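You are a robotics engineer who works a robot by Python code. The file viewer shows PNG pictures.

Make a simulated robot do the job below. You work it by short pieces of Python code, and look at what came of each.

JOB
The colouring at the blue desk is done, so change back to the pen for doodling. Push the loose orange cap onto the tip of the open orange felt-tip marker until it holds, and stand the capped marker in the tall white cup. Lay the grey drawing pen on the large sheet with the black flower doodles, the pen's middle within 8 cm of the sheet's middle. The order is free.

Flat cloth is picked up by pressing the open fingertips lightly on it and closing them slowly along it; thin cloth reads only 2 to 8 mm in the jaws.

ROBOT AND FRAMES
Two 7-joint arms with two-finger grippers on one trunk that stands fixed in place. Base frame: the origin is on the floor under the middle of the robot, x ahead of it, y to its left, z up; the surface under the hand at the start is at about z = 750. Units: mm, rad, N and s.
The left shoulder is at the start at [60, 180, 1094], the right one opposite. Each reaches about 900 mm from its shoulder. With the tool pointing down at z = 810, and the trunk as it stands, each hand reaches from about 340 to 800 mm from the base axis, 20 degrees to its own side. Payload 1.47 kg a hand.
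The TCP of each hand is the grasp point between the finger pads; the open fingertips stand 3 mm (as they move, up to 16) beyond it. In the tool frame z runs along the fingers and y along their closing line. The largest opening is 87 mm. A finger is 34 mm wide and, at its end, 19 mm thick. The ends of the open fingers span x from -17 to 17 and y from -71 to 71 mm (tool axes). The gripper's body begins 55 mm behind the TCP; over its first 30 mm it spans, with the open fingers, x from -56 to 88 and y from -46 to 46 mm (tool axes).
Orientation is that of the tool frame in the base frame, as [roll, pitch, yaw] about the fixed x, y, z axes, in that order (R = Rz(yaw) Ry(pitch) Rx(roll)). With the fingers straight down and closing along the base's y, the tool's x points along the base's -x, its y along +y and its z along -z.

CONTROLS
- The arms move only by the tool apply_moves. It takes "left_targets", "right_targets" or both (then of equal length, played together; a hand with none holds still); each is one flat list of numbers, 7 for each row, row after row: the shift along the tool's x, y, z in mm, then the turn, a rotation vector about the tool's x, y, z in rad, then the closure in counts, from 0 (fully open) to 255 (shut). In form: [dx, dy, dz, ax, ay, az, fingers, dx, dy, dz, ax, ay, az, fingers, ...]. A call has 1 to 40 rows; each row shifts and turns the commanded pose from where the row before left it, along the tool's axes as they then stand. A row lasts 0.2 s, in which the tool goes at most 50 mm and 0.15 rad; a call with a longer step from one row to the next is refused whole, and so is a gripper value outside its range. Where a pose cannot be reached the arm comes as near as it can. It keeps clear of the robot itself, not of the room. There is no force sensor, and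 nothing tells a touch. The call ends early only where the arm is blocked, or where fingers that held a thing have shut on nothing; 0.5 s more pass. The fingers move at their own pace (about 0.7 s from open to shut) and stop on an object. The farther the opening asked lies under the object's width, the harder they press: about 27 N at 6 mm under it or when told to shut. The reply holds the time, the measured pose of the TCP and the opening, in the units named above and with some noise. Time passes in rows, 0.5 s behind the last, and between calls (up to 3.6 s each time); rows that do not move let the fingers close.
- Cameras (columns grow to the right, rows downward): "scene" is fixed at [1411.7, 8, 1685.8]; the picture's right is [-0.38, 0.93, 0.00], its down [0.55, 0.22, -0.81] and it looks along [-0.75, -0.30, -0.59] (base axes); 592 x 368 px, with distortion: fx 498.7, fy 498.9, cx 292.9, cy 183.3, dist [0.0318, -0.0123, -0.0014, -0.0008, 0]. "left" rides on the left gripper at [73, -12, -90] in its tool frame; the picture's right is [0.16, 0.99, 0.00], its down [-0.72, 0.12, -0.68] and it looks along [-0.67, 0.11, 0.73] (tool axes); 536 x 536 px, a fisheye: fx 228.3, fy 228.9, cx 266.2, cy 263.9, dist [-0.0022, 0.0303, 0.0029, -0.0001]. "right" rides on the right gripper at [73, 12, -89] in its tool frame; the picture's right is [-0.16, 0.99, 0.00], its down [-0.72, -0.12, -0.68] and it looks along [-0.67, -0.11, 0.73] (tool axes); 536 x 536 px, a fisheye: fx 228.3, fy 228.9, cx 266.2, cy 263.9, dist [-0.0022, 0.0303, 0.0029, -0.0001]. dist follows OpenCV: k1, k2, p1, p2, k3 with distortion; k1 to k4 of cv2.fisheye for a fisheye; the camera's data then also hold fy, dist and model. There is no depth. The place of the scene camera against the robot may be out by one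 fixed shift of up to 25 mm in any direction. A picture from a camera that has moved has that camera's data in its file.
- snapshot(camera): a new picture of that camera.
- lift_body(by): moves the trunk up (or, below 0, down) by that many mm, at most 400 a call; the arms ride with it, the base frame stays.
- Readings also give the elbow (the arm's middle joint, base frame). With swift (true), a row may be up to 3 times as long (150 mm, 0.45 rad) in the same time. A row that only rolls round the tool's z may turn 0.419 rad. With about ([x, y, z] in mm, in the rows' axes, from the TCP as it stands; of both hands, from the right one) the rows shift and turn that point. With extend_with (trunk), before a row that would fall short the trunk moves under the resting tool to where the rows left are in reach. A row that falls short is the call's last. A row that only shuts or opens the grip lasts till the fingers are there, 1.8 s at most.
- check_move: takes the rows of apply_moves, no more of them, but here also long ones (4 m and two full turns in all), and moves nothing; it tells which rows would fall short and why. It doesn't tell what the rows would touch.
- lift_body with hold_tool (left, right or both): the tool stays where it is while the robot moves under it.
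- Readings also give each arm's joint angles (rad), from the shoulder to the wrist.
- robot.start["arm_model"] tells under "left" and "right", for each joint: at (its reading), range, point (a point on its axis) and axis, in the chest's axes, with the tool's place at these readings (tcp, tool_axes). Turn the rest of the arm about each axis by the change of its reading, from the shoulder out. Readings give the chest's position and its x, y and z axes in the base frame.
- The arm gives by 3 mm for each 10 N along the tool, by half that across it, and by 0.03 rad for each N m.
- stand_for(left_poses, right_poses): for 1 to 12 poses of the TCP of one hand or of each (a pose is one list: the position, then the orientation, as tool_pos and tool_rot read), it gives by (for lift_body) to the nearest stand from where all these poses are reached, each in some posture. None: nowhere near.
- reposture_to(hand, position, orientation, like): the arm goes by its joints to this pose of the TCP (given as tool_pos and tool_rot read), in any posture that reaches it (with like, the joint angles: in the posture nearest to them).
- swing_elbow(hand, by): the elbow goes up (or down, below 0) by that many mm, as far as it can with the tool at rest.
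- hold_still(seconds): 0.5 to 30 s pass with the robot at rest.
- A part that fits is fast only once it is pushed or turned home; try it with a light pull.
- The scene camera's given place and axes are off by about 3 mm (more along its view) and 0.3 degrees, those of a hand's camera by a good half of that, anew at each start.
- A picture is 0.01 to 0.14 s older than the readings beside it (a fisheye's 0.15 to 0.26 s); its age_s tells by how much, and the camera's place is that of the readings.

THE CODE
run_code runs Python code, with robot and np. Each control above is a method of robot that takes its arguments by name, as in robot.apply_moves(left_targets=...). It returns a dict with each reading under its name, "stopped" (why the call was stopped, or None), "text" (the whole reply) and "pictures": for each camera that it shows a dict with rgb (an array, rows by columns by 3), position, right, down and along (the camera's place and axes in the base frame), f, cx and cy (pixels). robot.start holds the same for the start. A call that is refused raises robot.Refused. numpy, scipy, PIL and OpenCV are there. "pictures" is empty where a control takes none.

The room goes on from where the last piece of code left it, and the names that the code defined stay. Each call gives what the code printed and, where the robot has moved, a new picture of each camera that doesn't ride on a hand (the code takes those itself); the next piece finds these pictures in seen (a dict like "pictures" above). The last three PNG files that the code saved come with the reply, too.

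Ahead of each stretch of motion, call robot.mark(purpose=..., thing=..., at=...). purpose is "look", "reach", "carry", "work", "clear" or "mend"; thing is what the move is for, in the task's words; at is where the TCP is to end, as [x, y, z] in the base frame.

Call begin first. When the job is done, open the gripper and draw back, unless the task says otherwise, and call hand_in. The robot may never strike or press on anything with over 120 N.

Request:
begin()

```text
The code runs in /workdir/runs/start0.
clock: 0.0
left_tool_pos: [561.5, -19.8, 1129.6]
left_tool_rot: [-3.141, 0.0, -3.142]
left_finger_gap: 87.1
left_joint angles: [-0.515, 0.654, -0.044, 1.396, -0.297, 1.271, 0.592]
left_elbow: [279.5, 154.4, 1386.4]
right_tool_pos: [348.1, -453.9, 1138.6]
right_tool_rot: [3.141, 0.001, 3.141]
right_finger_gap: 86.7
right_joint angles: [0.489, -0.094, -0.054, 1.916, -0.332, 1.152, -0.435]
right_elbow: [64.4, -308.5, 1436.4]
trunk travel left (down, up): [-93.0, 137.0]
chest position: [30.3, 1.7, 1094.0]
chest axes: [[1.0, 0.0, 0.0], [0.0, 1.0, 0.0], [0.0, 0.0, 1.0]]
at 0 s; pictures: scene
```

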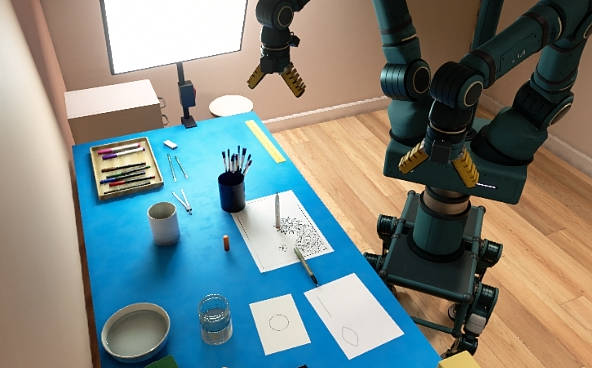

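```python
from PIL import Image
import cv2
print(robot.start.keys())
print(robot.start['arm_model'])
P={}
for c in ['scene','left','right']:
    r=robot.snapshot(camera=c)
    p=r['pictures'][c]; P[c]=p
    print(c,{k:v for k,v in p.items() if k!='rgb'})
    im=Image.fromarray(p['rgb'])
    im.resize((im.width*(3 if c=='scene' else 2),im.height*(3 if c=='scene' else 2)),Image.BICUBIC).save(c+'.png')
print(r['text'])
```

```text
dict_keys(['stopped', 'text', 'clock', 'left_tool_pos', 'left_tool_rot', 'left_finger_gap', 'left_joint angles', 'left_elbow', 'right_tool_pos', 'right_tool_rot', 'right_finger_gap', 'right_joint angles', 'right_elbow', 'trunk travel left (down, up)', 'chest position', 'chest axes', 'pictures', 'arm_model'])
{'left': {'at': [-0.51417, 0.6538, -0.04328, 1.39539, -0.29671, 1.27112, 0.59132], 'range': [[-2.25147, 2.25147], [-1.46608, 2.05949], [-2.56563, 2.56563], [0.03491, 2.56563], [-2.86234, 2.86234], [-2.00713, 2.00713], [-3.00197, 3.00197]], 'point': [[30.0, 122.9, -155.6], [30.0, 179.7, 0.0], [87.8, 178.7, 92.6], [249.5, 156.3, 291.9], [349.7, 102.2, 294.4], [530.9, -19.5, 227.0], [530.9, -19.5, 157.0]], 'axis': [[0.0, 0.3429, 0.9394], [0.4918, 0.8179, -0.2986], [-0.5296, 0.0088, -0.8482], [0.4614, 0.8421, -0.2794], [-0.7933, 0.5326, 0.2951], [0.5574, 0.8302, 0.0], [-0.0001, 0.0001, 1.0]], 'slides': [False, False, False, False, False, False, False], 'tcp': [531.0, -19.5, 34.6], 'tool_axes': [[-1.0, 0.0, -0.0001], [0.0, 1.0, -0.0001], [0.0001, -0.0001, -1.0]]}, 'right': {'at': [0.48939, -0.09355, -0.05498, 1.9169, -0.33249, 1.15227, -0.43371], 'range': [[-2.25147, 2.25147], [-1.46608, 2.05949], [-2.56563, 2.56563], [0.03491, 2.56563], [-2.86234, 2.86234], [-2.00713, 2.00713], [-3.00197, 3.00197]], 'point': [[30.0, -122.9, -155.6], [30.0, -179.7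, 0.0], [21.0, -212.5, 103.8], [31.9, -308.3, 342.6], [129.0, -366.8, 331.3], [318.4, -454.5, 238.5], [318.5, -454.5, 168.4]], 'axis': [[0.0, 0.3429, -0.9394], [0.4701, 0.8291, 0.3027], [-0.0824, -0.3002, 0.9503], [0.5177, 0.8019, 0.2982], [0.8291, -0.3841, -0.4064], [0.4204, 0.9074, 0.0], [0.0, 0.0, -1.0]], 'slides': [False, False, False, False, False, False, False], 'tcp': [318.5, -454.5, 46.0], 'tool_axes': [[-1.0, 0.0001, 0.0], [0.0001, 1.0, 0.0], [0.0, 0.0, -1.0]]}}
scene {'position': array([1411.7,    8. , 1685.8]), 'right': array([-0.3753,  0.9269,  0.    ]), 'down': array([ 0.548 ,  0.2219, -0.8065]), 'along': array([-0.7476, -0.3027, -0.5912]), 'f': 498.7, 'cx': 292.9, 'cy': 183.3, 'fy': 498.9, 'dist': array([ 0.0318, -0.0123, -0.0014, -0.0008,  0.    ]), 'model': 'radial', 'age_s': 0.061}
left {'position': array([ 486.8,  -31.4, 1218.1]), 'right': array([-1.573e-01,  9.875e-01, -2.000e-04]), 'down': array([0.7237, 0.1154, 0.6803]), 'along': array([ 0.6719,  0.1069, -0.7329]), 'f': 228.3, 'cx': 266.2, 'cy': 263.9, 'fy': 228.9, 'dist': array([-0.0022,  0.0303,  0.0029, -0.0001]), 'model': 'fisheye', 'age_s': 0.227}
right {'position': array([ 274.7, -441.5, 1228.4]), 'right': array([1.580e-01, 9.874e-01, 9.000e-04]), 'down': array([ 0.7244, -0.1166,  0.6794]), 'along': array([ 0.6711, -0.1067, -0.7337]), 'f': 228.3, 'cx': 266.2, 'cy': 263.9, 'fy': 228.9, 'dist': array([-0.0022,  0.0303,  0.0029, -0.0001]), 'model': 'fisheye', 'age_s': 0.185}
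taken
at 0 s; pictures: scene.png, left.png, right.png
```

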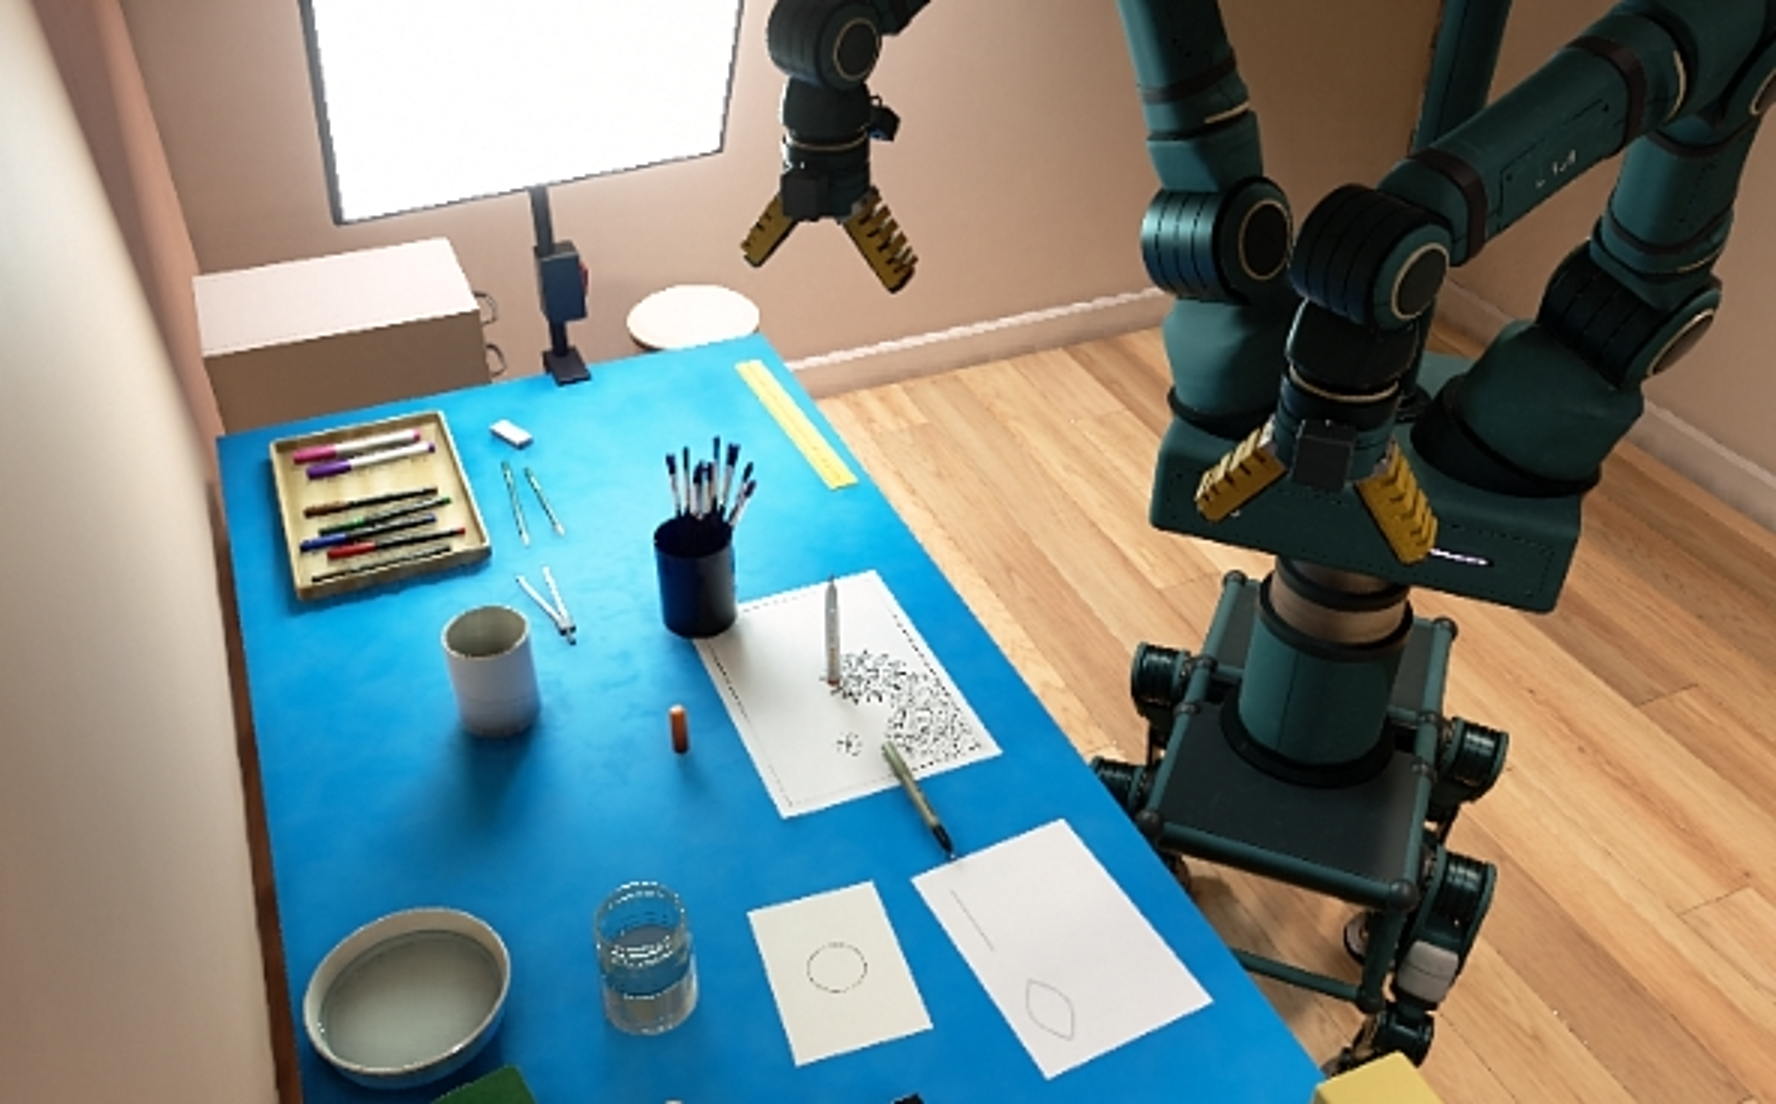

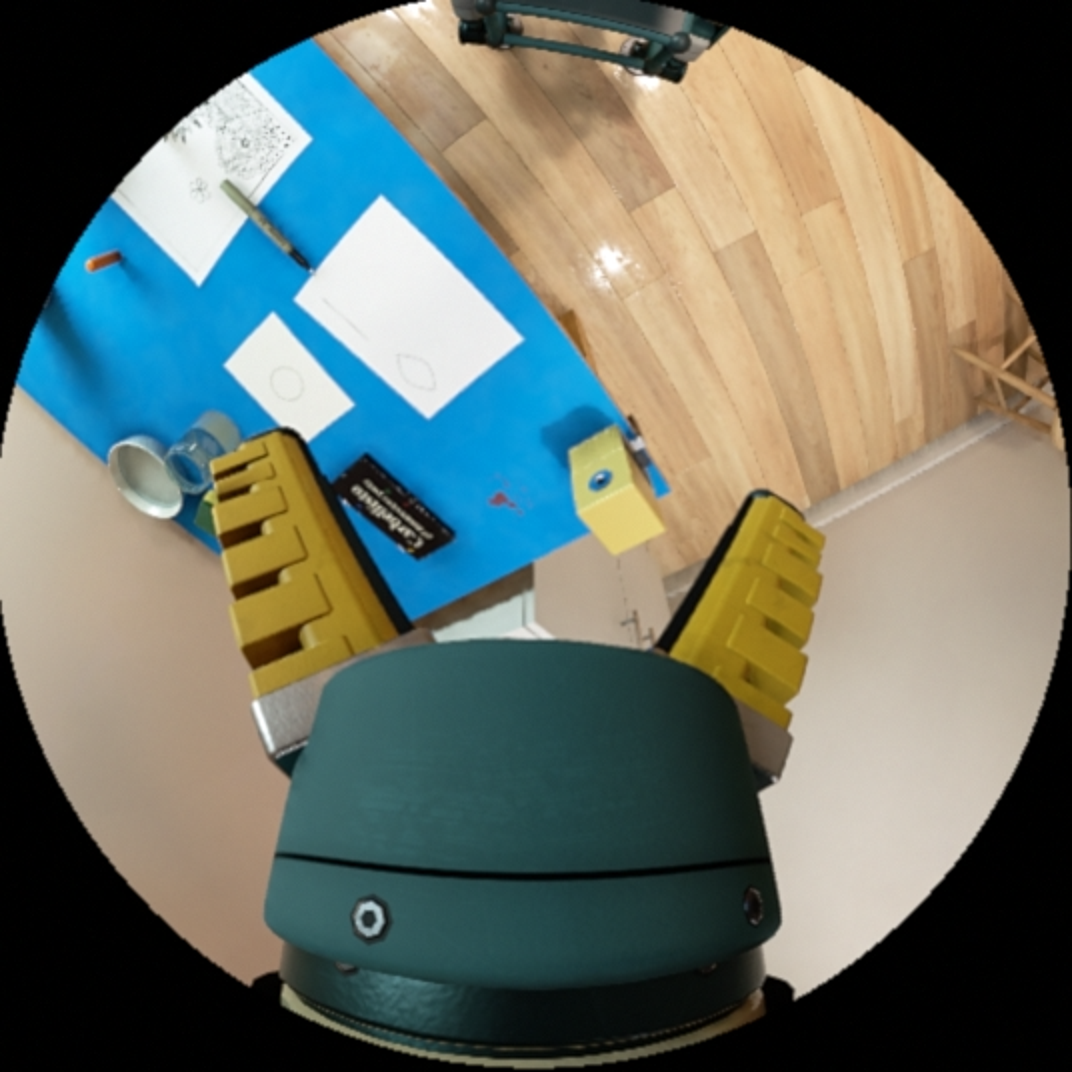

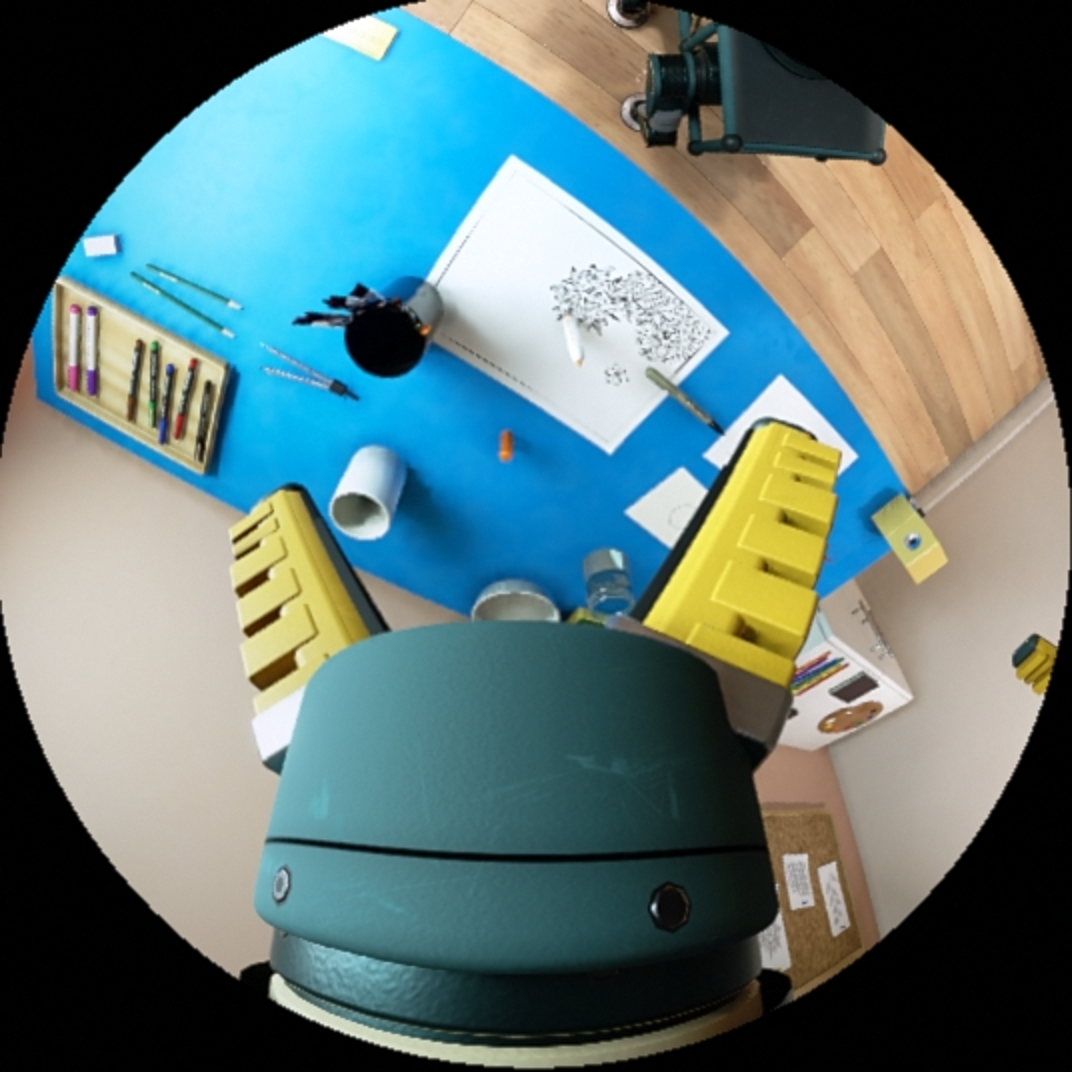

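```python
from scipy.spatial.transform import Rotation as Rot
from PIL import ImageDraw
def ray(p,u,v):
    K=np.array([[p['f'],0,p['cx']],[0,p['fy'],p['cy']],[0,0,1.]])
    pt=np.array([[[u,v]]],float)
    if p['model']=='fisheye':
        xd=(u-p['cx'])/p['f']; yd=(v-p['cy'])/p['fy']; td=np.hypot(xd,yd); k=p['dist']; t=td
        for _ in range(30):
            f=t*(1+k[0]*t**2+k[1]*t**4+k[2]*t**6+k[3]*t**8)-td
            df=1+3*k[0]*t**2+5*k[1]*t**4+7*k[2]*t**6+9*k[3]*t**8
            t-=f/df
        d=np.array([np.sin(t)*xd/max(td,1e-9),np.sin(t)*yd/max(td,1e-9),np.cos(t)])
    else:
        q=cv2.undistortPoints(pt,K,np.array(p['dist']))[0,0]; d=np.array([q[0],q[1],1.])
    w=d[0]*np.array(p['right'])+d[1]*np.array(p['down'])+d[2]*np.array(p['along'])
    return np.array(p['position'],float),w/np.linalg.norm(w)
def proj(p,X):
    d=np.array(X,float)-p['position']; x,y,z=d@p['right'],d@p['down'],d@p['along']
    if p['model']=='fisheye':
        r=np.hypot(x,y); t=np.arctan2(r,z); k=p['dist']
        td=t*(1+k[0]*t**2+k[1]*t**4+k[2]*t**6+k[3]*t**8)
        return np.array([p['cx']+p['f']*td*x/r,p['cy']+p['fy']*td*y/r])
    x/=z;y/=z;k1,k2,p1,p2,k3=p['dist'];r2=x*x+y*y;s=1+k1*r2+k2*r2**2+k3*r2**3
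    return np.array([p['cx']+p['f']*(x*s+2*p1*x*y+p2*(r2+2*x*x)),p['cy']+p['fy']*(y*s+p1*(r2+2*y*y)+2*p2*x*y)])
def onz(p,u,v,z):
    o,d=ray(p,u,v); return o+d*(z-o[2])/d[2]
def tri(obs):
    A=np.zeros((3,3));b=np.zeros(3);R=[]
    for p,u,v in obs:
        o,d=ray(p,u,v);M=np.eye(3)-np.outer(d,d);A+=M;b+=M@o;R.append((o,M))
    X=np.linalg.solve(A,b)
    return X.round(1),[round(float(np.linalg.norm(M@(X-o))),1) for o,M in R]
def crop(p,u0,v0,u1,v1,s,name,step=10,pts=None):
    im=Image.fromarray(p['rgb']).crop((u0,v0,u1,v1)).resize(((u1-u0)*s,(v1-v0)*s),Image.BICUBIC)
    d=ImageDraw.Draw(im)
    for u in range((u0//step+1)*step,u1,step):
        x=(u-u0+.5)*s; d.line([x,0,x,8],fill=(255,0,0)); d.text((x+2,8),str(u),fill=(255,0,0))
    for v in range((v0//step+1)*step,v1,step):
        y=(v-v0+.5)*s; d.line([0,y,8,y],fill=(255,0,0)); d.text((10,y-5),str(v),fill=(255,0,0))
    if pts is not None:
        for X in pts:
            u,v=proj(p,X); x=(u-u0+.5)*s;y=(v-v0+.5)*s; d.ellipse([x-1.5,y-1.5,x+1.5,y+1.5],fill=(255,0,255))
    im.save(name)
def avg(c,n=6):
    L=[robot.snapshot(camera=c)['pictures'][c] for _ in range(n)]
    p=dict(L[-1]); p['rgb']=np.mean([l['rgb'] for l in L],0).round().astype(np.uint8)
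    for k in ['position','right','down','along']: p[k]=np.mean([l[k] for l in L],0)
    return p
P={c:avg(c) for c in ['scene','left','right']}
crop(P['scene'],200,180,340,300,9,'a.png')
crop(P['right'],230,130,370,250,9,'b.png')
crop(P['left'],30,30,170,150,9,'c.png')
```

```text
at 0 s; pictures: a.png, b.png, c.png
```

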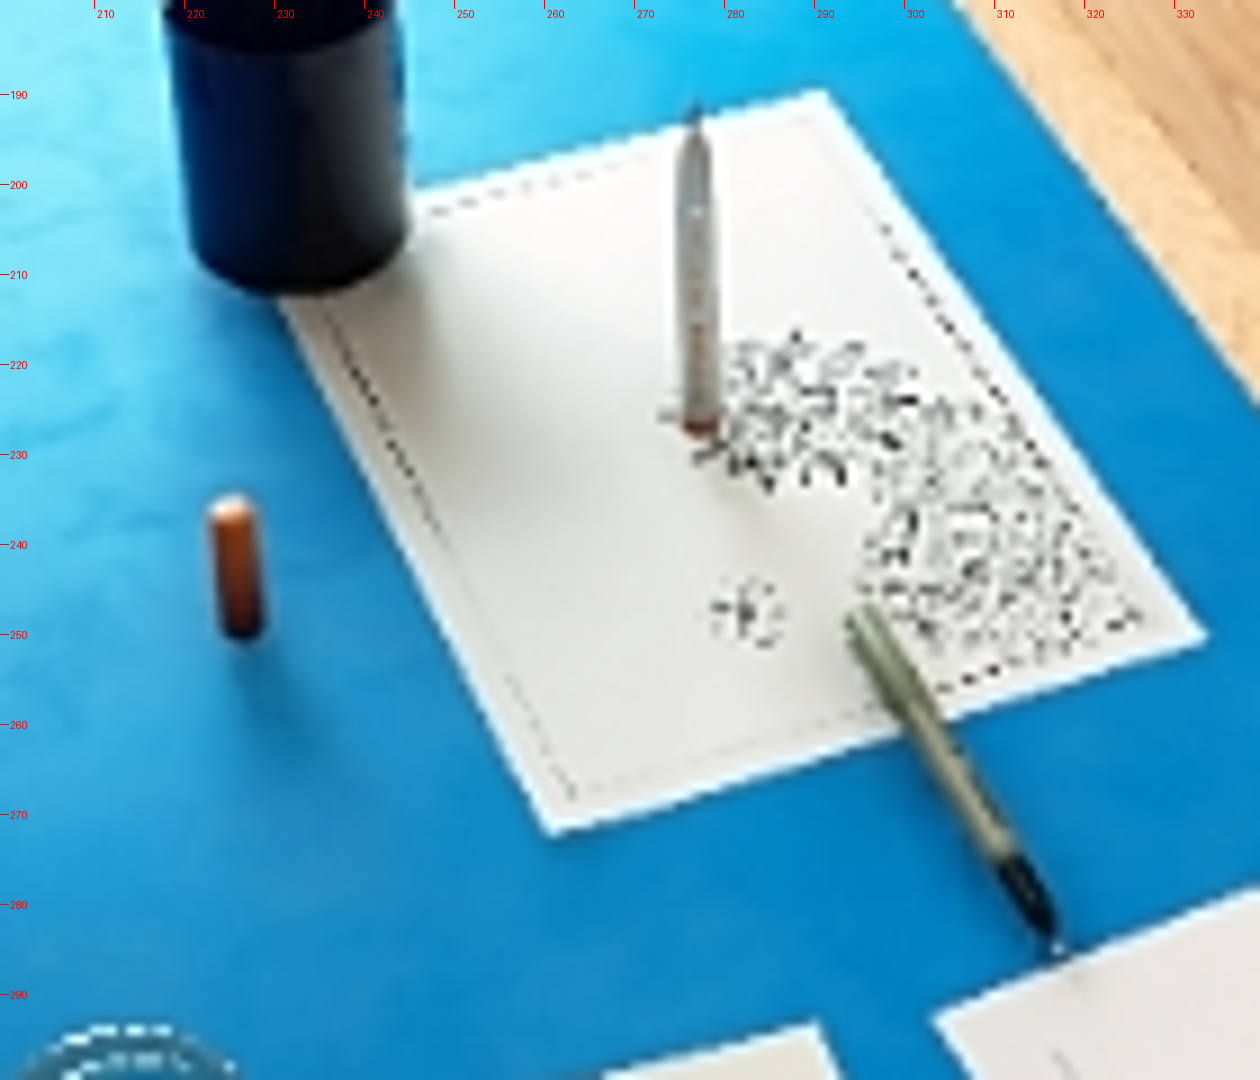

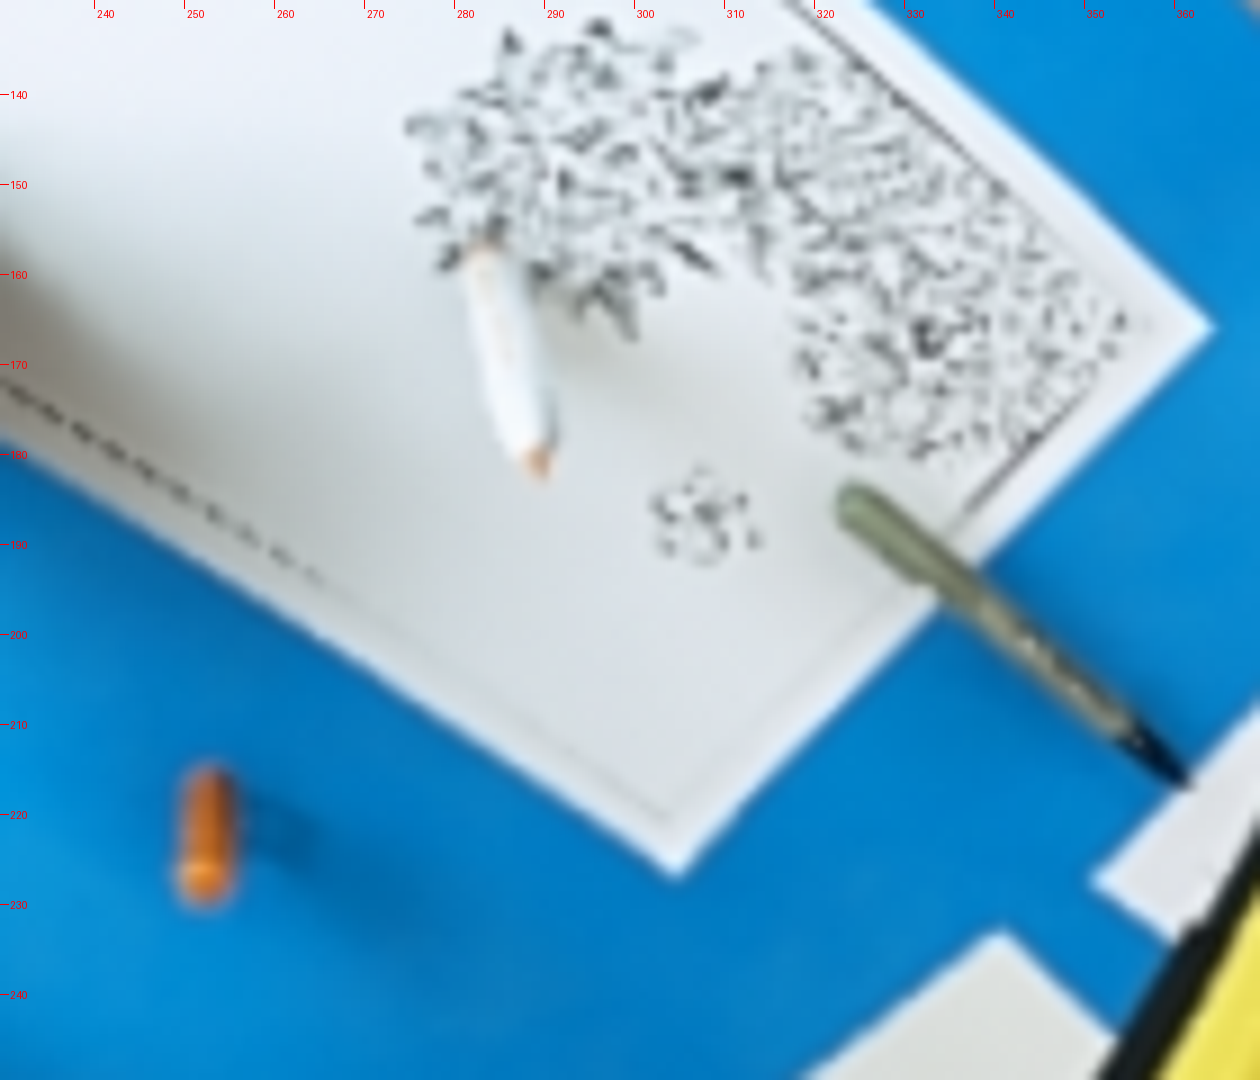

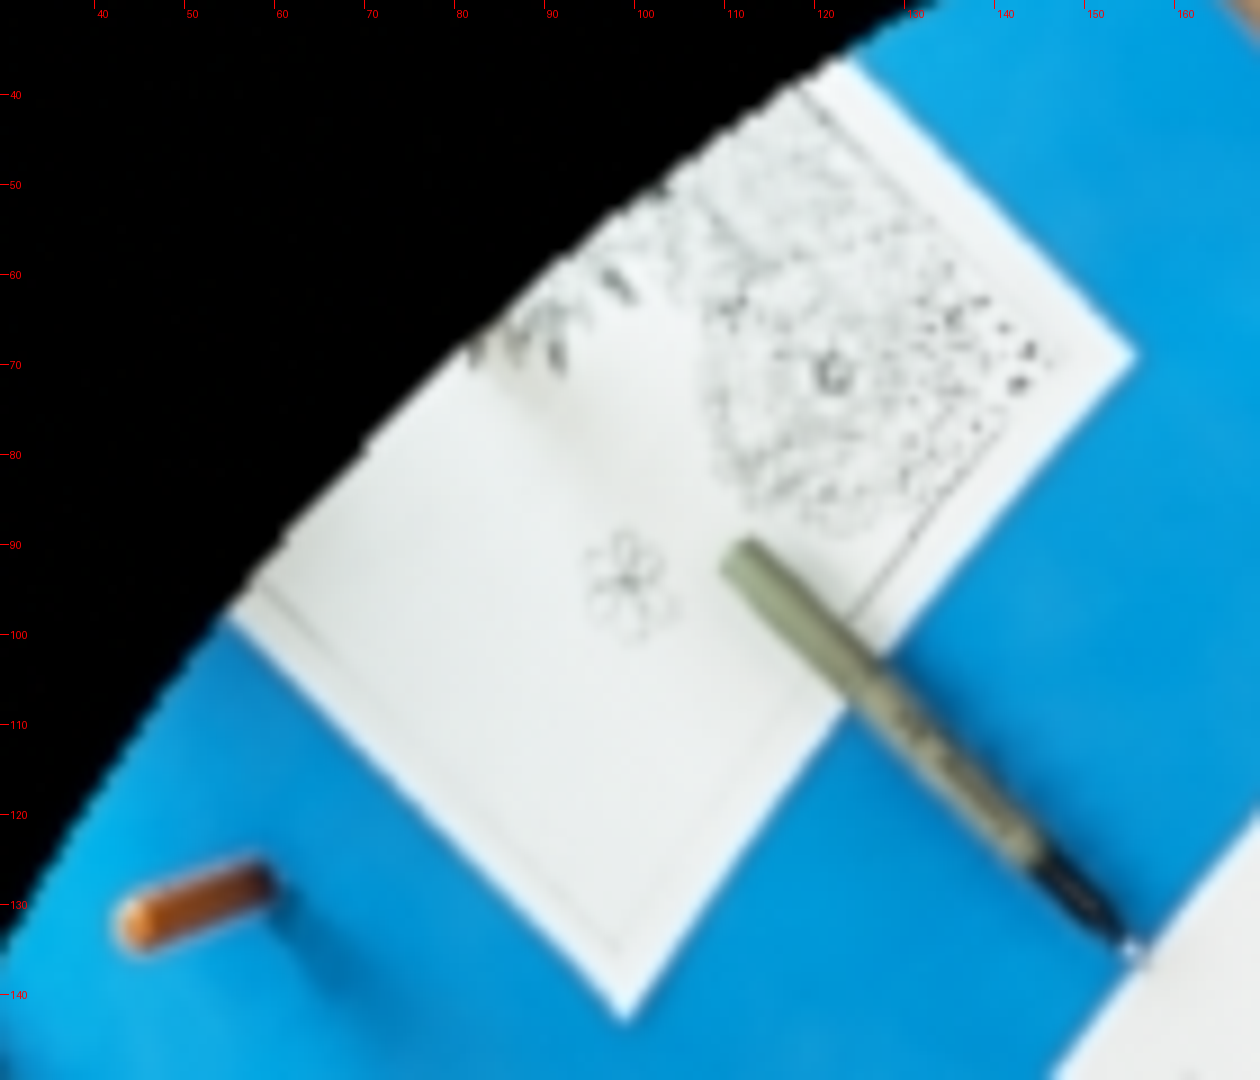

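```python
S=lambda x,y:(P['scene'],200+x/9-.5,180+y/9-.5)
Rr=lambda x,y:(P['right'],230+x/9-.5,130+y/9-.5)
Ll=lambda x,y:(P['left'],30+x/9-.5,30+y/9-.5)
pts={'c1':(S(548,838),Rr(677,882),Ll(625,1025)),'c2':(S(1211,636),Rr(1218,326),Ll(1141,354)),
'flower':(S(745,612),Rr(706,514),Ll(627,580)),'penback':(S(858,615),Rr(843,493),Ll(733,550)),
'captop':(S(232,507),Rr(205,882),Ll(133,926)),'penblack':(S(1010,865),Rr(1128,732),Ll(1040,864))}
for k,(s,r,l) in pts.items():
    X,e=tri([r,l]); o,d=ray(*s); M=np.eye(3)-np.outer(d,d)
    print(k,X,e,'scene off',(M@(X-o)).round(1),onz(*s,750).round(1),onz(*r,750).round(1),onz(*l,750).round(1))
print('marker tip',tri([S(696,104),Rr(541,475)]))
print('marker base',tri([S(701,425),Rr(483,255)]),onz(*Rr(483,255),750),onz(*S(701,425),750))
print('c3',tri([S(824,87),(P['right'],513/2-.5,154/2-.5)]))
crop(P['scene'],130,135,270,255,9,'a.png')
crop(P['right'],130,130,270,280,7,'b.png')
```

```text
c1 [ 604.2 -395.9  752.6] [1.6, 1.6] scene off [-10.2   8.5   4.9] [ 616.4 -403.4  750. ] [ 604.2 -395.1  750. ] [ 606.3 -399.1  750. ]
c2 [ 453.2 -245.9  749.8] [1.3, 1.3] scene off [-8.8 10.7  5.9] [ 468.1 -254.9  750. ] [ 451.9 -245.5  750. ] [ 454.4 -246.5  750. ]
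flower [ 494.  -380.9  750.4] [1.5, 1.5] scene off [-10.9   9.4   6.5] [ 510.8 -387.7  750. ] [ 492.7 -380.3  750. ] [ 495.3 -382.2  750. ]
penback [ 489.7 -346.6  755.4] [1.5, 1.5] scene off [-9.4  9.3  5.6] [ 499.2 -355.8  750. ] [ 490.6 -344.9  750. ] [ 491.1 -351.2  750. ]
captop [ 556.6 -518.8  795.7] [1.9, 1.9] scene off [-9.8  8.7  4.1] [ 527.1 -552.4  750. ] [ 584.1 -525.9  750. ] [ 566.  -573.5  750. ]
penblack [ 567.2 -267.7  757.3] [1.7, 1.7] scene off [-10.7  10.5   6.3] [ 577.  -278.5  750. ] [ 569.8 -264.6  750. ] [ 570.  -272.5  750. ]
marker tip (array([ 428.3, -431.1,  870.1]), [5.6, 5.6])
marker base (array([ 423.9, -433.3,  738.1]), [6.3, 6.3]) [ 417.99072397 -427.7695421   750.        ] [ 437.9342803  -433.73476193  750.        ]
c3 (array([ 244.7, -462.5,  740.6]), [7.7, 7.7])
at 0 s; pictures: a.png, b.png
```

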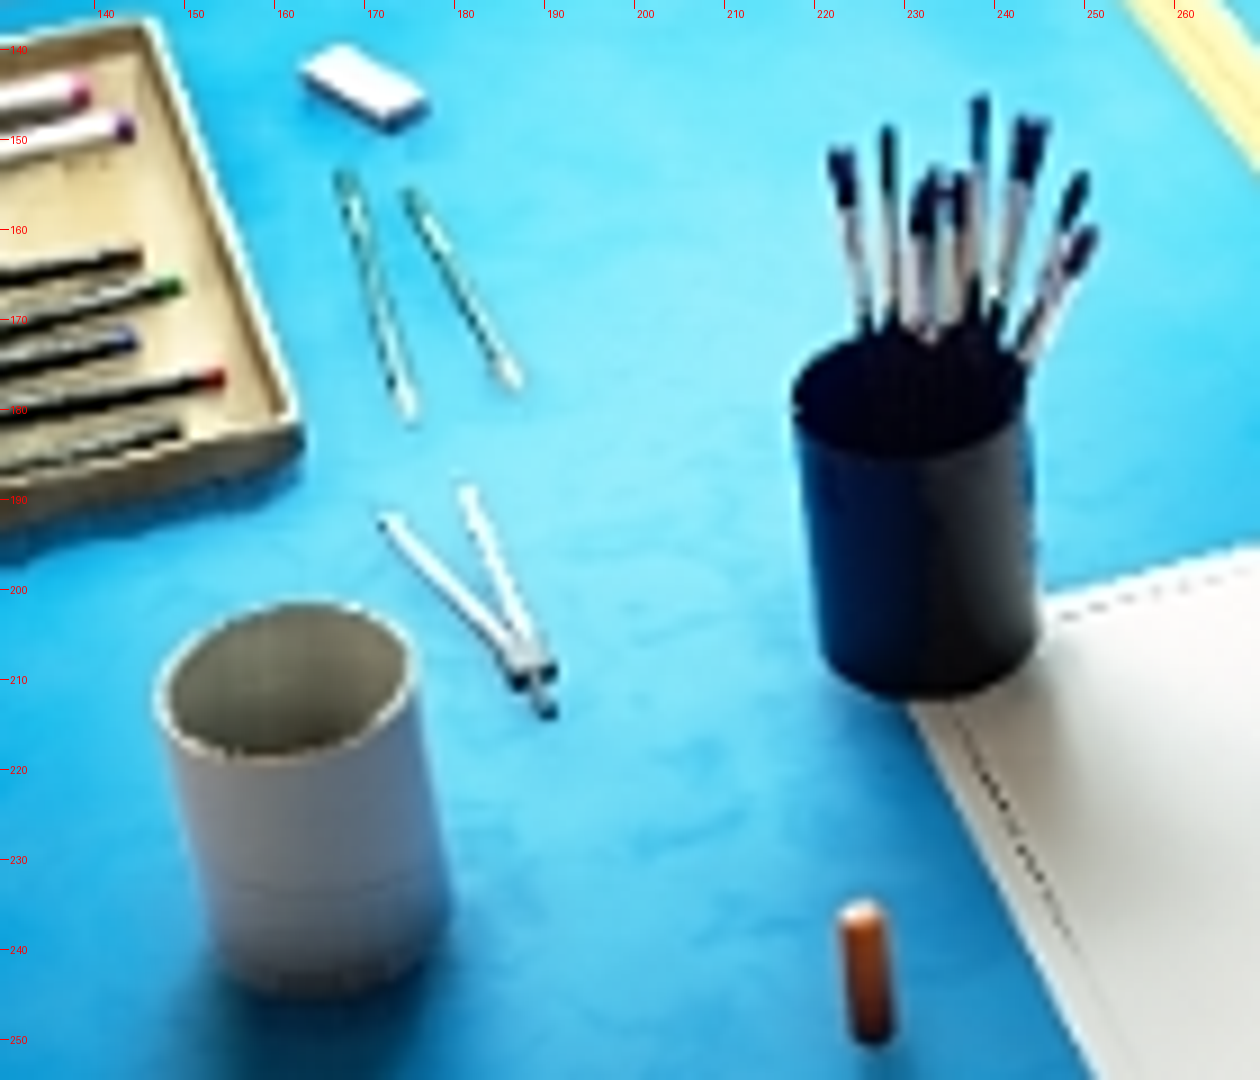

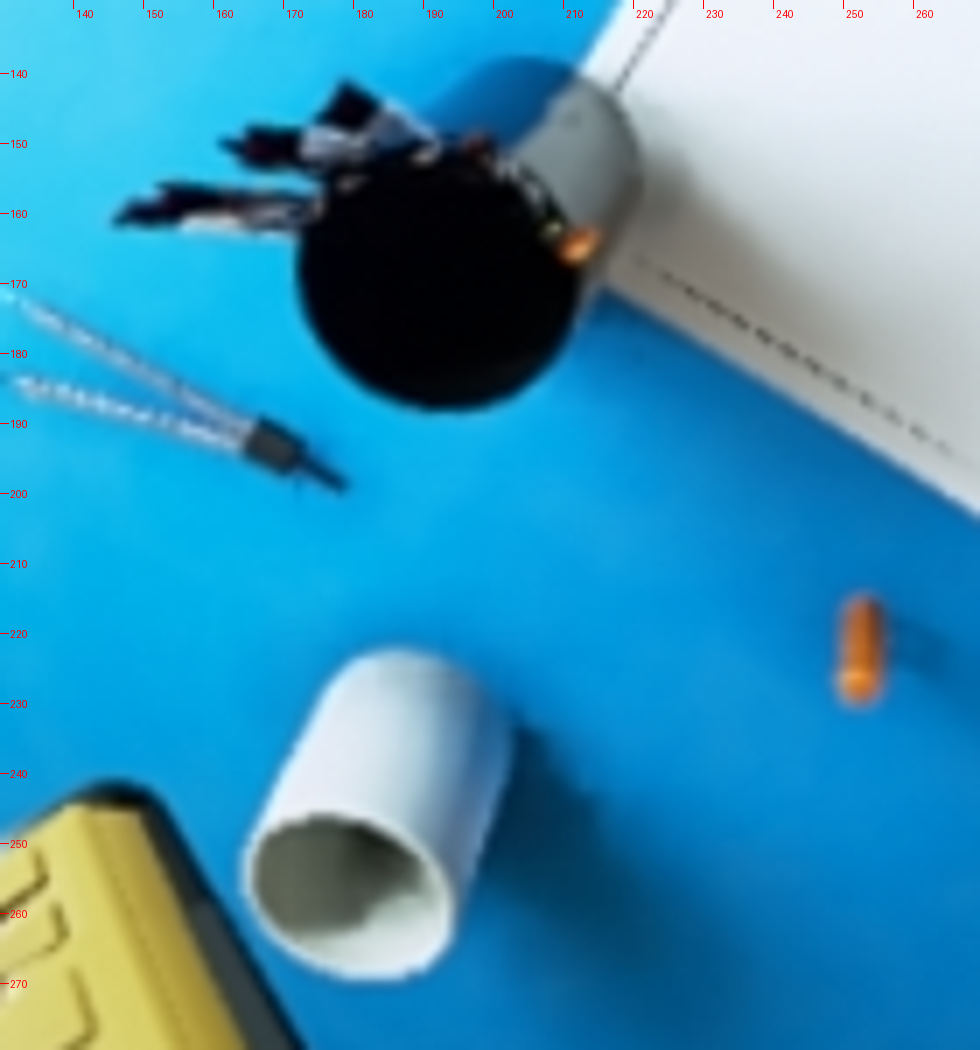

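```python
SH=np.array([-10,9.5,5.6])
P['scene']['position']=np.array([1411.7,8,1685.8])+SH
print('marker tip',tri([S(696,104),Rr(541,475)]))
print('marker base',tri([S(701,425),Rr(483,255)]))
print('c3',tri([S(824,87),(P['right'],513/2-.5,154/2-.5)]))
S2=lambda x,y:(P['scene'],130+x/9-.5,135+y/9-.5)
R2=lambda x,y:(P['right'],130+x/7-.5,130+y/7-.5)
X,e=tri([S2(288,682),R2(348,893)]);print('cup top',X,e)
print([onz(*S2(*a),X[2]).round(0) for a in [(155,700),(420,662),(300,598),(270,765)]])
X,e=tri([S2(910,392),R2(438,281)]);print('pot top',X,e)
print([onz(*S2(*a),X[2]).round(0) for a in [(790,400),(1030,385)]])
print('brush',tri([S2(840,150),R2(115,218)]),tri([S2(1085,230),R2(348,88)]),tri([S2(980,97),R2(222,146)]))
print('pen tip',tri([S(1063,958),Ll(1148,965)]))
print('cap base',tri([S(243,628),Rr(211,785),Ll(255,880)]))
```

```text
marker tip (array([ 422.6, -426. ,  878.2]), [0.2, 0.2])
marker base (array([ 419. , -428. ,  747.1]), [0.3, 0.3])
c3 (array([ 243. , -456.3,  751. ]), [1.4, 1.4])
cup top [ 573.7 -696.5  842.6] [0.3, 0.3]
[array([ 595., -728.,  843.]), array([ 551., -666.,  843.]), array([ 538., -717.,  843.]), array([ 608., -680.,  843.])]
pot top [ 379.4 -590.6  848. ] [0.6, 0.6]
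[array([ 398., -625.,  848.]), array([ 361., -557.,  848.])]
brush (array([ 329.6, -639.2,  899.7]), [0.4, 0.4]) (array([ 317.1, -569.4,  884. ]), [12.2, 12.2]) (array([ 317.9, -593.6,  924.7]), [1.7, 1.7])
pen tip (array([ 593.6, -243.3,  755. ]), [0.4, 0.4])
cap base (array([ 556.4, -519.3,  748.7]), [0.8, 2.1, 2.6])
at 0 s; pictures: none, as the robot has not moved
```

```python
from scipy.spatial.transform import Slerp
from scipy.interpolate import CubicSpline
R0=np.diag([-1.,1,-1])
def ori(head,lean=0,leandir=None):
    # head: heading of tool -x ; lean: fingers tip outward toward leandir
    if leandir is None: leandir=head
    a=np.radians(leandir); ax=np.array([np.sin(a),-np.cos(a),0])
    return Rot.from_rotvec(ax*np.radians(lean)).as_matrix()@Rot.from_euler('z',head,degrees=True).as_matrix()@R0
def rpy(R): return list(Rot.from_matrix(R).as_euler('xyz'))
def meas(h,n=8):
    L=[robot.snapshot(camera=h) for _ in range(n)]
    pos=np.array([l[h+'_tool_pos'] for l in L]); R=Rot.from_euler('xyz',[l[h+'_tool_rot'] for l in L]).mean().as_matrix()
    pp=[l['pictures'][h] for l in L]
    p=dict(pp[-1]); p['rgb']=np.mean([l['rgb'] for l in pp[1:]],0).round().astype(np.uint8)
    for k in ['position','right','down','along']: p[k]=np.mean([l[k] for l in pp],0)
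    p['tcp']=pos.mean(0);p['R']=R;p['gap']=np.mean([l[h+'_finger_gap'] for l in L]);p['sd']=pos.std(0);p['q']=np.mean([l[h+'_joint angles'] for l in L],0)
    p['chest']=np.mean([l['chest position'] for l in L],0)
    return p
CMD={}
for h in ['left','right']:
    m=meas(h); CMD[h]=[m['tcp'].copy(),m['R'].copy(),0]; print(h,m['tcp'],m['sd'],m['R'].round(4),m['gap'])
def to_rows(h,poses):
    p,R,g=CMD[h]; rows=[]
    for q,Q,gg in poses:
        rows+=list(R.T@(q-p))+list(Rot.from_matrix(R.T@Q).as_rotvec())+[int(round(gg))]; p,R=q,Q
    return [float(x) for x in rows]
def path(h,ctrl,Rend=None,g=None,v=38,w=0.12,nmin=2,rspan=(0,1),gspan=(0,1)):
    # Bezier through control points, smooth speed profile
    p,R,g0=CMD[h]; C=np.array([p]+[np.array(c,float) for c in ctrl])
    if Rend is None: Rend=R
    if g is None: g=g0
    from math import comb
    t=np.linspace(0,1,400); n=len(C)-1
    B=sum(comb(n,i)*((1-t)**(n-i)*t**i)[:,None]*C[i] for i in range(n+1))
    s=np.r_[0,np.cumsum(np.linalg.norm(np.diff(B,axis=0),axis=1))]+t*1e-9; Lg=s[-1]
    rv=Rot.from_matrix(R.T@Rend).as_rotvec()
    for N in range(nmin,41):
        u=np.arange(0,N+1)/N; f=u*u*(3-2*u)
        fr=np.clip((f-rspan[0])/(rspan[1]-rspan[0]),0,1)
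        if np.diff(f).max()*Lg<=v and np.diff(fr).max()*np.linalg.norm(rv)<=w: break
    fg=np.clip((f-gspan[0])/(gspan[1]-gspan[0]),0,1)
    return [(np.array([np.interp(f[i]*Lg,s,B[:,k]) for k in range(3)]),R@Rot.from_rotvec(rv*fr[i]).as_matrix(),g0+(g-g0)*fg[i]) for i in range(1,N+1)]
def run(check=False,**kw):
    n=max(len(v) for v in kw.values()); args={}
    for h,ps in kw.items():
        ps=list(ps)+[ps[-1]]*(n-len(ps)); args[h+'_targets']=to_rows(h,ps)
    if check:
        r=robot.check_move(**args); print(r['text']); return r
    r=robot.apply_moves(**args)
    for h,ps in kw.items():
        CMD[h]=[ps[-1][0].copy(),ps[-1][1].copy(),ps[-1][2]]
        print(h,'cmd',CMD[h][0].round(1),'meas',r[h+'_tool_pos'],r[h+'_tool_rot'],'gap',r[h+'_finger_gap'])
    print('rows',n,'stopped',r['stopped'],'clock',r['clock'],'chest',r['chest position'])
    return r
for nm,pose in [('cap',[556,-519,790]+rpy(ori(-45))),('marker',[421,-427,920]+rpy(ori(-45)))]+[('cup%d z%d'%(l,z),[574-d*.707,-697+d*.707,z]+rpy(ori(-45,l))) for l,d,z in [(0,0,880),(0,20,880),(0,20,985),(8,20,985),(8,30,880),(12,30,985),(12,35,880),(16,40,985)]]:
    r=robot.stand_for(right_poses=[[float(x) for x in pose]]); print(nm,r['text'])
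for nm,pose in [('pen',[541,-295,765]+rpy(ori(45))),('sheet',[424,-426,765]+rpy(ori(45))),('sheet',[450,-400,765]+rpy(ori(45)))]:
    print(nm,'L',robot.stand_for(left_poses=[[float(x) for x in pose]])['text'],'R',robot.stand_for(right_poses=[[float(x) for x in pose]])['text'])
```

```text
Traceback (most recent call last):
  File "code5", line 22, in <module>
    m=meas(h); CMD[h]=[m['tcp'].copy(),m['R'].copy(),0]; print(h,m['tcp'],m['sd'],m['R'].round(4),m['gap'])
  File "code5", line 13, in meas
    pos=np.array([l[h+'_tool_pos'] for l in L]); R=Rot.from_euler('xyz',[l[h+'_tool_rot'] for l in L]).mean().as_matrix()
                  ~^^^^^^^^^^^^^^^
KeyError: 'left_tool_pos'
at 0 s; pictures: none, as the robot has not moved
```

```python
r=robot.snapshot(camera='right');print(r.keys())
for i in range(4):
    p=robot.snapshot(camera='right')['pictures']['right'];print(p['position'],p['along'],p['right'])
r=robot.check_move(right_targets=[0,0,0,0,0,0,0]);print(r)
for h in ['left','right']:
    R=Rot.from_euler('xyz',robot.start[h+'_tool_rot']).as_matrix();p=P[h]
    print(robot.start[h+'_tool_pos'],robot.start[h+'_tool_rot'],R.T@(p['position']-robot.start[h+'_tool_pos']),[R.T@p[k] for k in ['right','down','along']])
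```

```text
dict_keys(['stopped', 'text', 'taken', 'pictures'])
[ 274.7 -441.5 1228.4] [ 0.6711 -0.1067 -0.7337] [1.580e-01 9.874e-01 9.000e-04]
[ 274.7 -441.5 1228.4] [ 0.6711 -0.1067 -0.7337] [1.580e-01 9.874e-01 9.000e-04]
[ 274.7 -441.5 1228.4] [ 0.6711 -0.1067 -0.7337] [1.580e-01 9.874e-01 9.000e-04]
[ 274.7 -441.5 1228.4] [ 0.6711 -0.1067 -0.7337] [1.580e-01 9.874e-01 9.000e-04]
{'stopped': None, 'text': 'every row is in reach', 'every row is in reach': '', 'pictures': {}}
[561.5, -19.8, 1129.6] [-3.141, 0.0, -3.142] [ 74.69526858 -11.68287561 -88.49309164] [array([ 1.57702242e-01,  9.87435788e-01, -3.85207398e-04]), array([-0.72365293,  0.11529158, -0.68036845]), array([-0.6718564 ,  0.10760802,  0.73283635])]
[348.1, -453.9, 1138.6] [3.141, 0.001, 3.141] [ 73.31749932  12.40975865 -89.86602352] [array([-1.57415607e-01,  9.87493733e-01, -1.57343147e-04]), array([-0.72514801, -0.11576842, -0.67874392]), array([-0.67042908, -0.10673746,  0.73430767])]
at 0 s; pictures: scene
```

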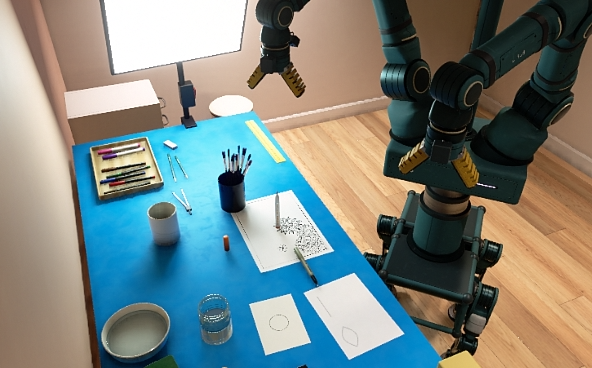

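```python
CAMP={'left':np.array([73.,-12,-90]),'right':np.array([73.,12,-89])}
CAMR={h:R0.T@np.array([P[h][k] for k in ['right','down','along']]).T for h in ['left','right']}
def meas(h,n=4):
    robot.snapshot(camera=h)
    p=avg(h,n)
    R=Rot.from_matrix(np.array([p[k] for k in ['right','down','along']]).T@CAMR[h].T).as_matrix()
    p['R']=R;p['tcp']=p['position']-R@CAMP[h]
    return p
CMD={}
for h in ['left','right']:
    m=meas(h); CMD[h]=[m['tcp'].copy(),R0.copy(),0]; print(h,m['tcp'])
def to_rows(h,poses):
    p,R,g=CMD[h]; rows=[]
    for q,Q,gg in poses:
        rows+=list(R.T@(q-p))+list(Rot.from_matrix(R.T@Q).as_rotvec())+[int(round(gg))]; p,R=q,Q
    return [float(x) for x in rows]
def path(h,ctrl,Rend=None,g=None,v=42,w=0.13,nmin=2,rspan=(0,1),gspan=(0,1),start=None):
    p,R,g0=CMD[h] if start is None else start; C=np.array([p]+[np.array(c,float) for c in ctrl])
    if Rend is None: Rend=R
    if g is None: g=g0
    from math import comb
    t=np.linspace(0,1,400); n=len(C)-1
    B=sum(comb(n,i)*((1-t)**(n-i)*t**i)[:,None]*C[i] for i in range(n+1))
    s=np.r_[0,np.cumsum(np.linalg.norm(np.diff(B,axis=0),axis=1))]+t*1e-9; Lg=s[-1]
    rv=Rot.from_matrix(R.T@Rend).as_rotvec()
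    for N in range(nmin,41):
        u=np.arange(0,N+1)/N; f=u*u*(3-2*u)
        fr=np.clip((f-rspan[0])/(rspan[1]-rspan[0]),0,1)
        if np.diff(f).max()*Lg<=v and np.diff(fr).max()*np.linalg.norm(rv)<=w: break
    fg=np.clip((f-gspan[0])/(gspan[1]-gspan[0]),0,1)
    return [(np.array([np.interp(f[i]*Lg,s,B[:,k]) for k in range(3)]),R@Rot.from_rotvec(rv*fr[i]).as_matrix(),g0+(g-g0)*fg[i]) for i in range(1,N+1)]
def run(check=False,**kw):
    n=max(len(v) for v in kw.values()); args={}
    for h,ps in kw.items():
        ps=list(ps)+[ps[-1]]*(n-len(ps)); args[h+'_targets']=to_rows(h,ps)
    if check:
        r=robot.check_move(**args); print(r['text']); return r
    r=robot.apply_moves(**args)
    for h,ps in kw.items():
        CMD[h]=[ps[-1][0].copy(),ps[-1][1].copy(),ps[-1][2]]
        print(h,'cmd',CMD[h][0].round(1),'meas',r[h+'_tool_pos'],r[h+'_tool_rot'],'gap',r[h+'_finger_gap'])
    print('rows',n,'stopped',r['stopped'],'clock',r['clock'],'chest',r['chest position'])
    return r
for nm,pose in [('cap',[556,-519,790]+rpy(ori(-45))),('marker',[421,-427,920]+rpy(ori(-45)))]+[('cup%d z%d'%(l,z),[574-d*.707,-697+d*.707,z]+rpy(ori(-45,l))) for l,d,z in [(0,0,880),(0,20,880),(0,20,985),(8,20,985),(8,30,880),(12,30,985),(12,35,880),(16,40,985)]]:
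    r=robot.stand_for(right_poses=[[float(x) for x in pose]]); print(nm,r['text'])
for nm,pose in [('pen',[541,-295,765]+rpy(ori(45))),('sheet',[424,-426,765]+rpy(ori(45))),('sheet',[450,-400,765]+rpy(ori(45)))]:
    print(nm,'L',robot.stand_for(left_poses=[[float(x) for x in pose]])['text'],'R',robot.stand_for(right_poses=[[float(x) for x in pose]])['text'])
```

```text
left [ 559.8  -19.4 1128.1]
right [ 347.7 -453.5 1139.4]
cap by: 0.0
marker by: 0.0
cup0 z880 by: None
cup0 z880 by: None
cup0 z985 by: None
cup8 z985 by: None
cup8 z880 by: None
cup12 z985 by: 0.0
cup12 z880 by: 0.0
cup16 z985 by: 0.0
pen L by: None R by: 0.0
sheet L by: None R by: 0.0
sheet L by: None R by: 0.0
at 0 s; pictures: scene
```

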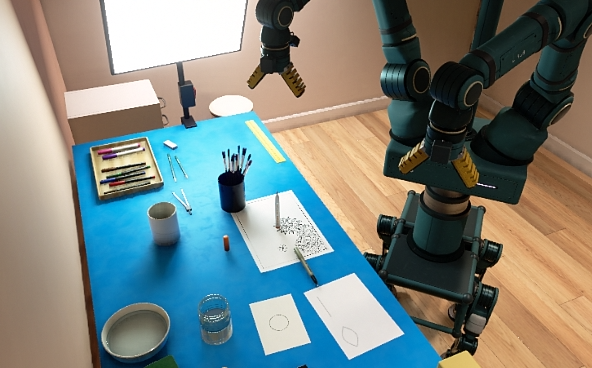

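```python
robot.mark(purpose='reach',thing='orange cap',at=[556,-519,790])
ps=path('right',[[520,-508,1060],[556,-519,950],[556,-519,855]],ori(-45),g=130)
run(check=True,right=ps)
r=run(right=ps)
A=meas('right');print(A['tcp'],Rot.from_matrix(A['R']@ori(-45).T).as_rotvec())
crop(A,0,0,536,536,2,'a.png',step=50)
u,v=proj(A,[556,-519,775]).astype(int)
crop(A,u-45,v-45,u+45,v+45,12,'b.png',pts=[[556,-519,750],[556,-519,797]]);print(u-45,v-45)
```

```text
every row is in reach
right cmd [ 556. -519.  855.] meas [557.4, -519.9, 856.2] [-3.139, -0.002, 2.359] gap 44.8
rows 14 stopped None clock 3.3 chest [30.3, 1.7, 1094.0]
[ 555.80808746 -520.997179    857.45061869] [-0.00277307  0.00269436  0.00356279]
222 139
at 3 s; pictures: scene, a.png, b.png
```

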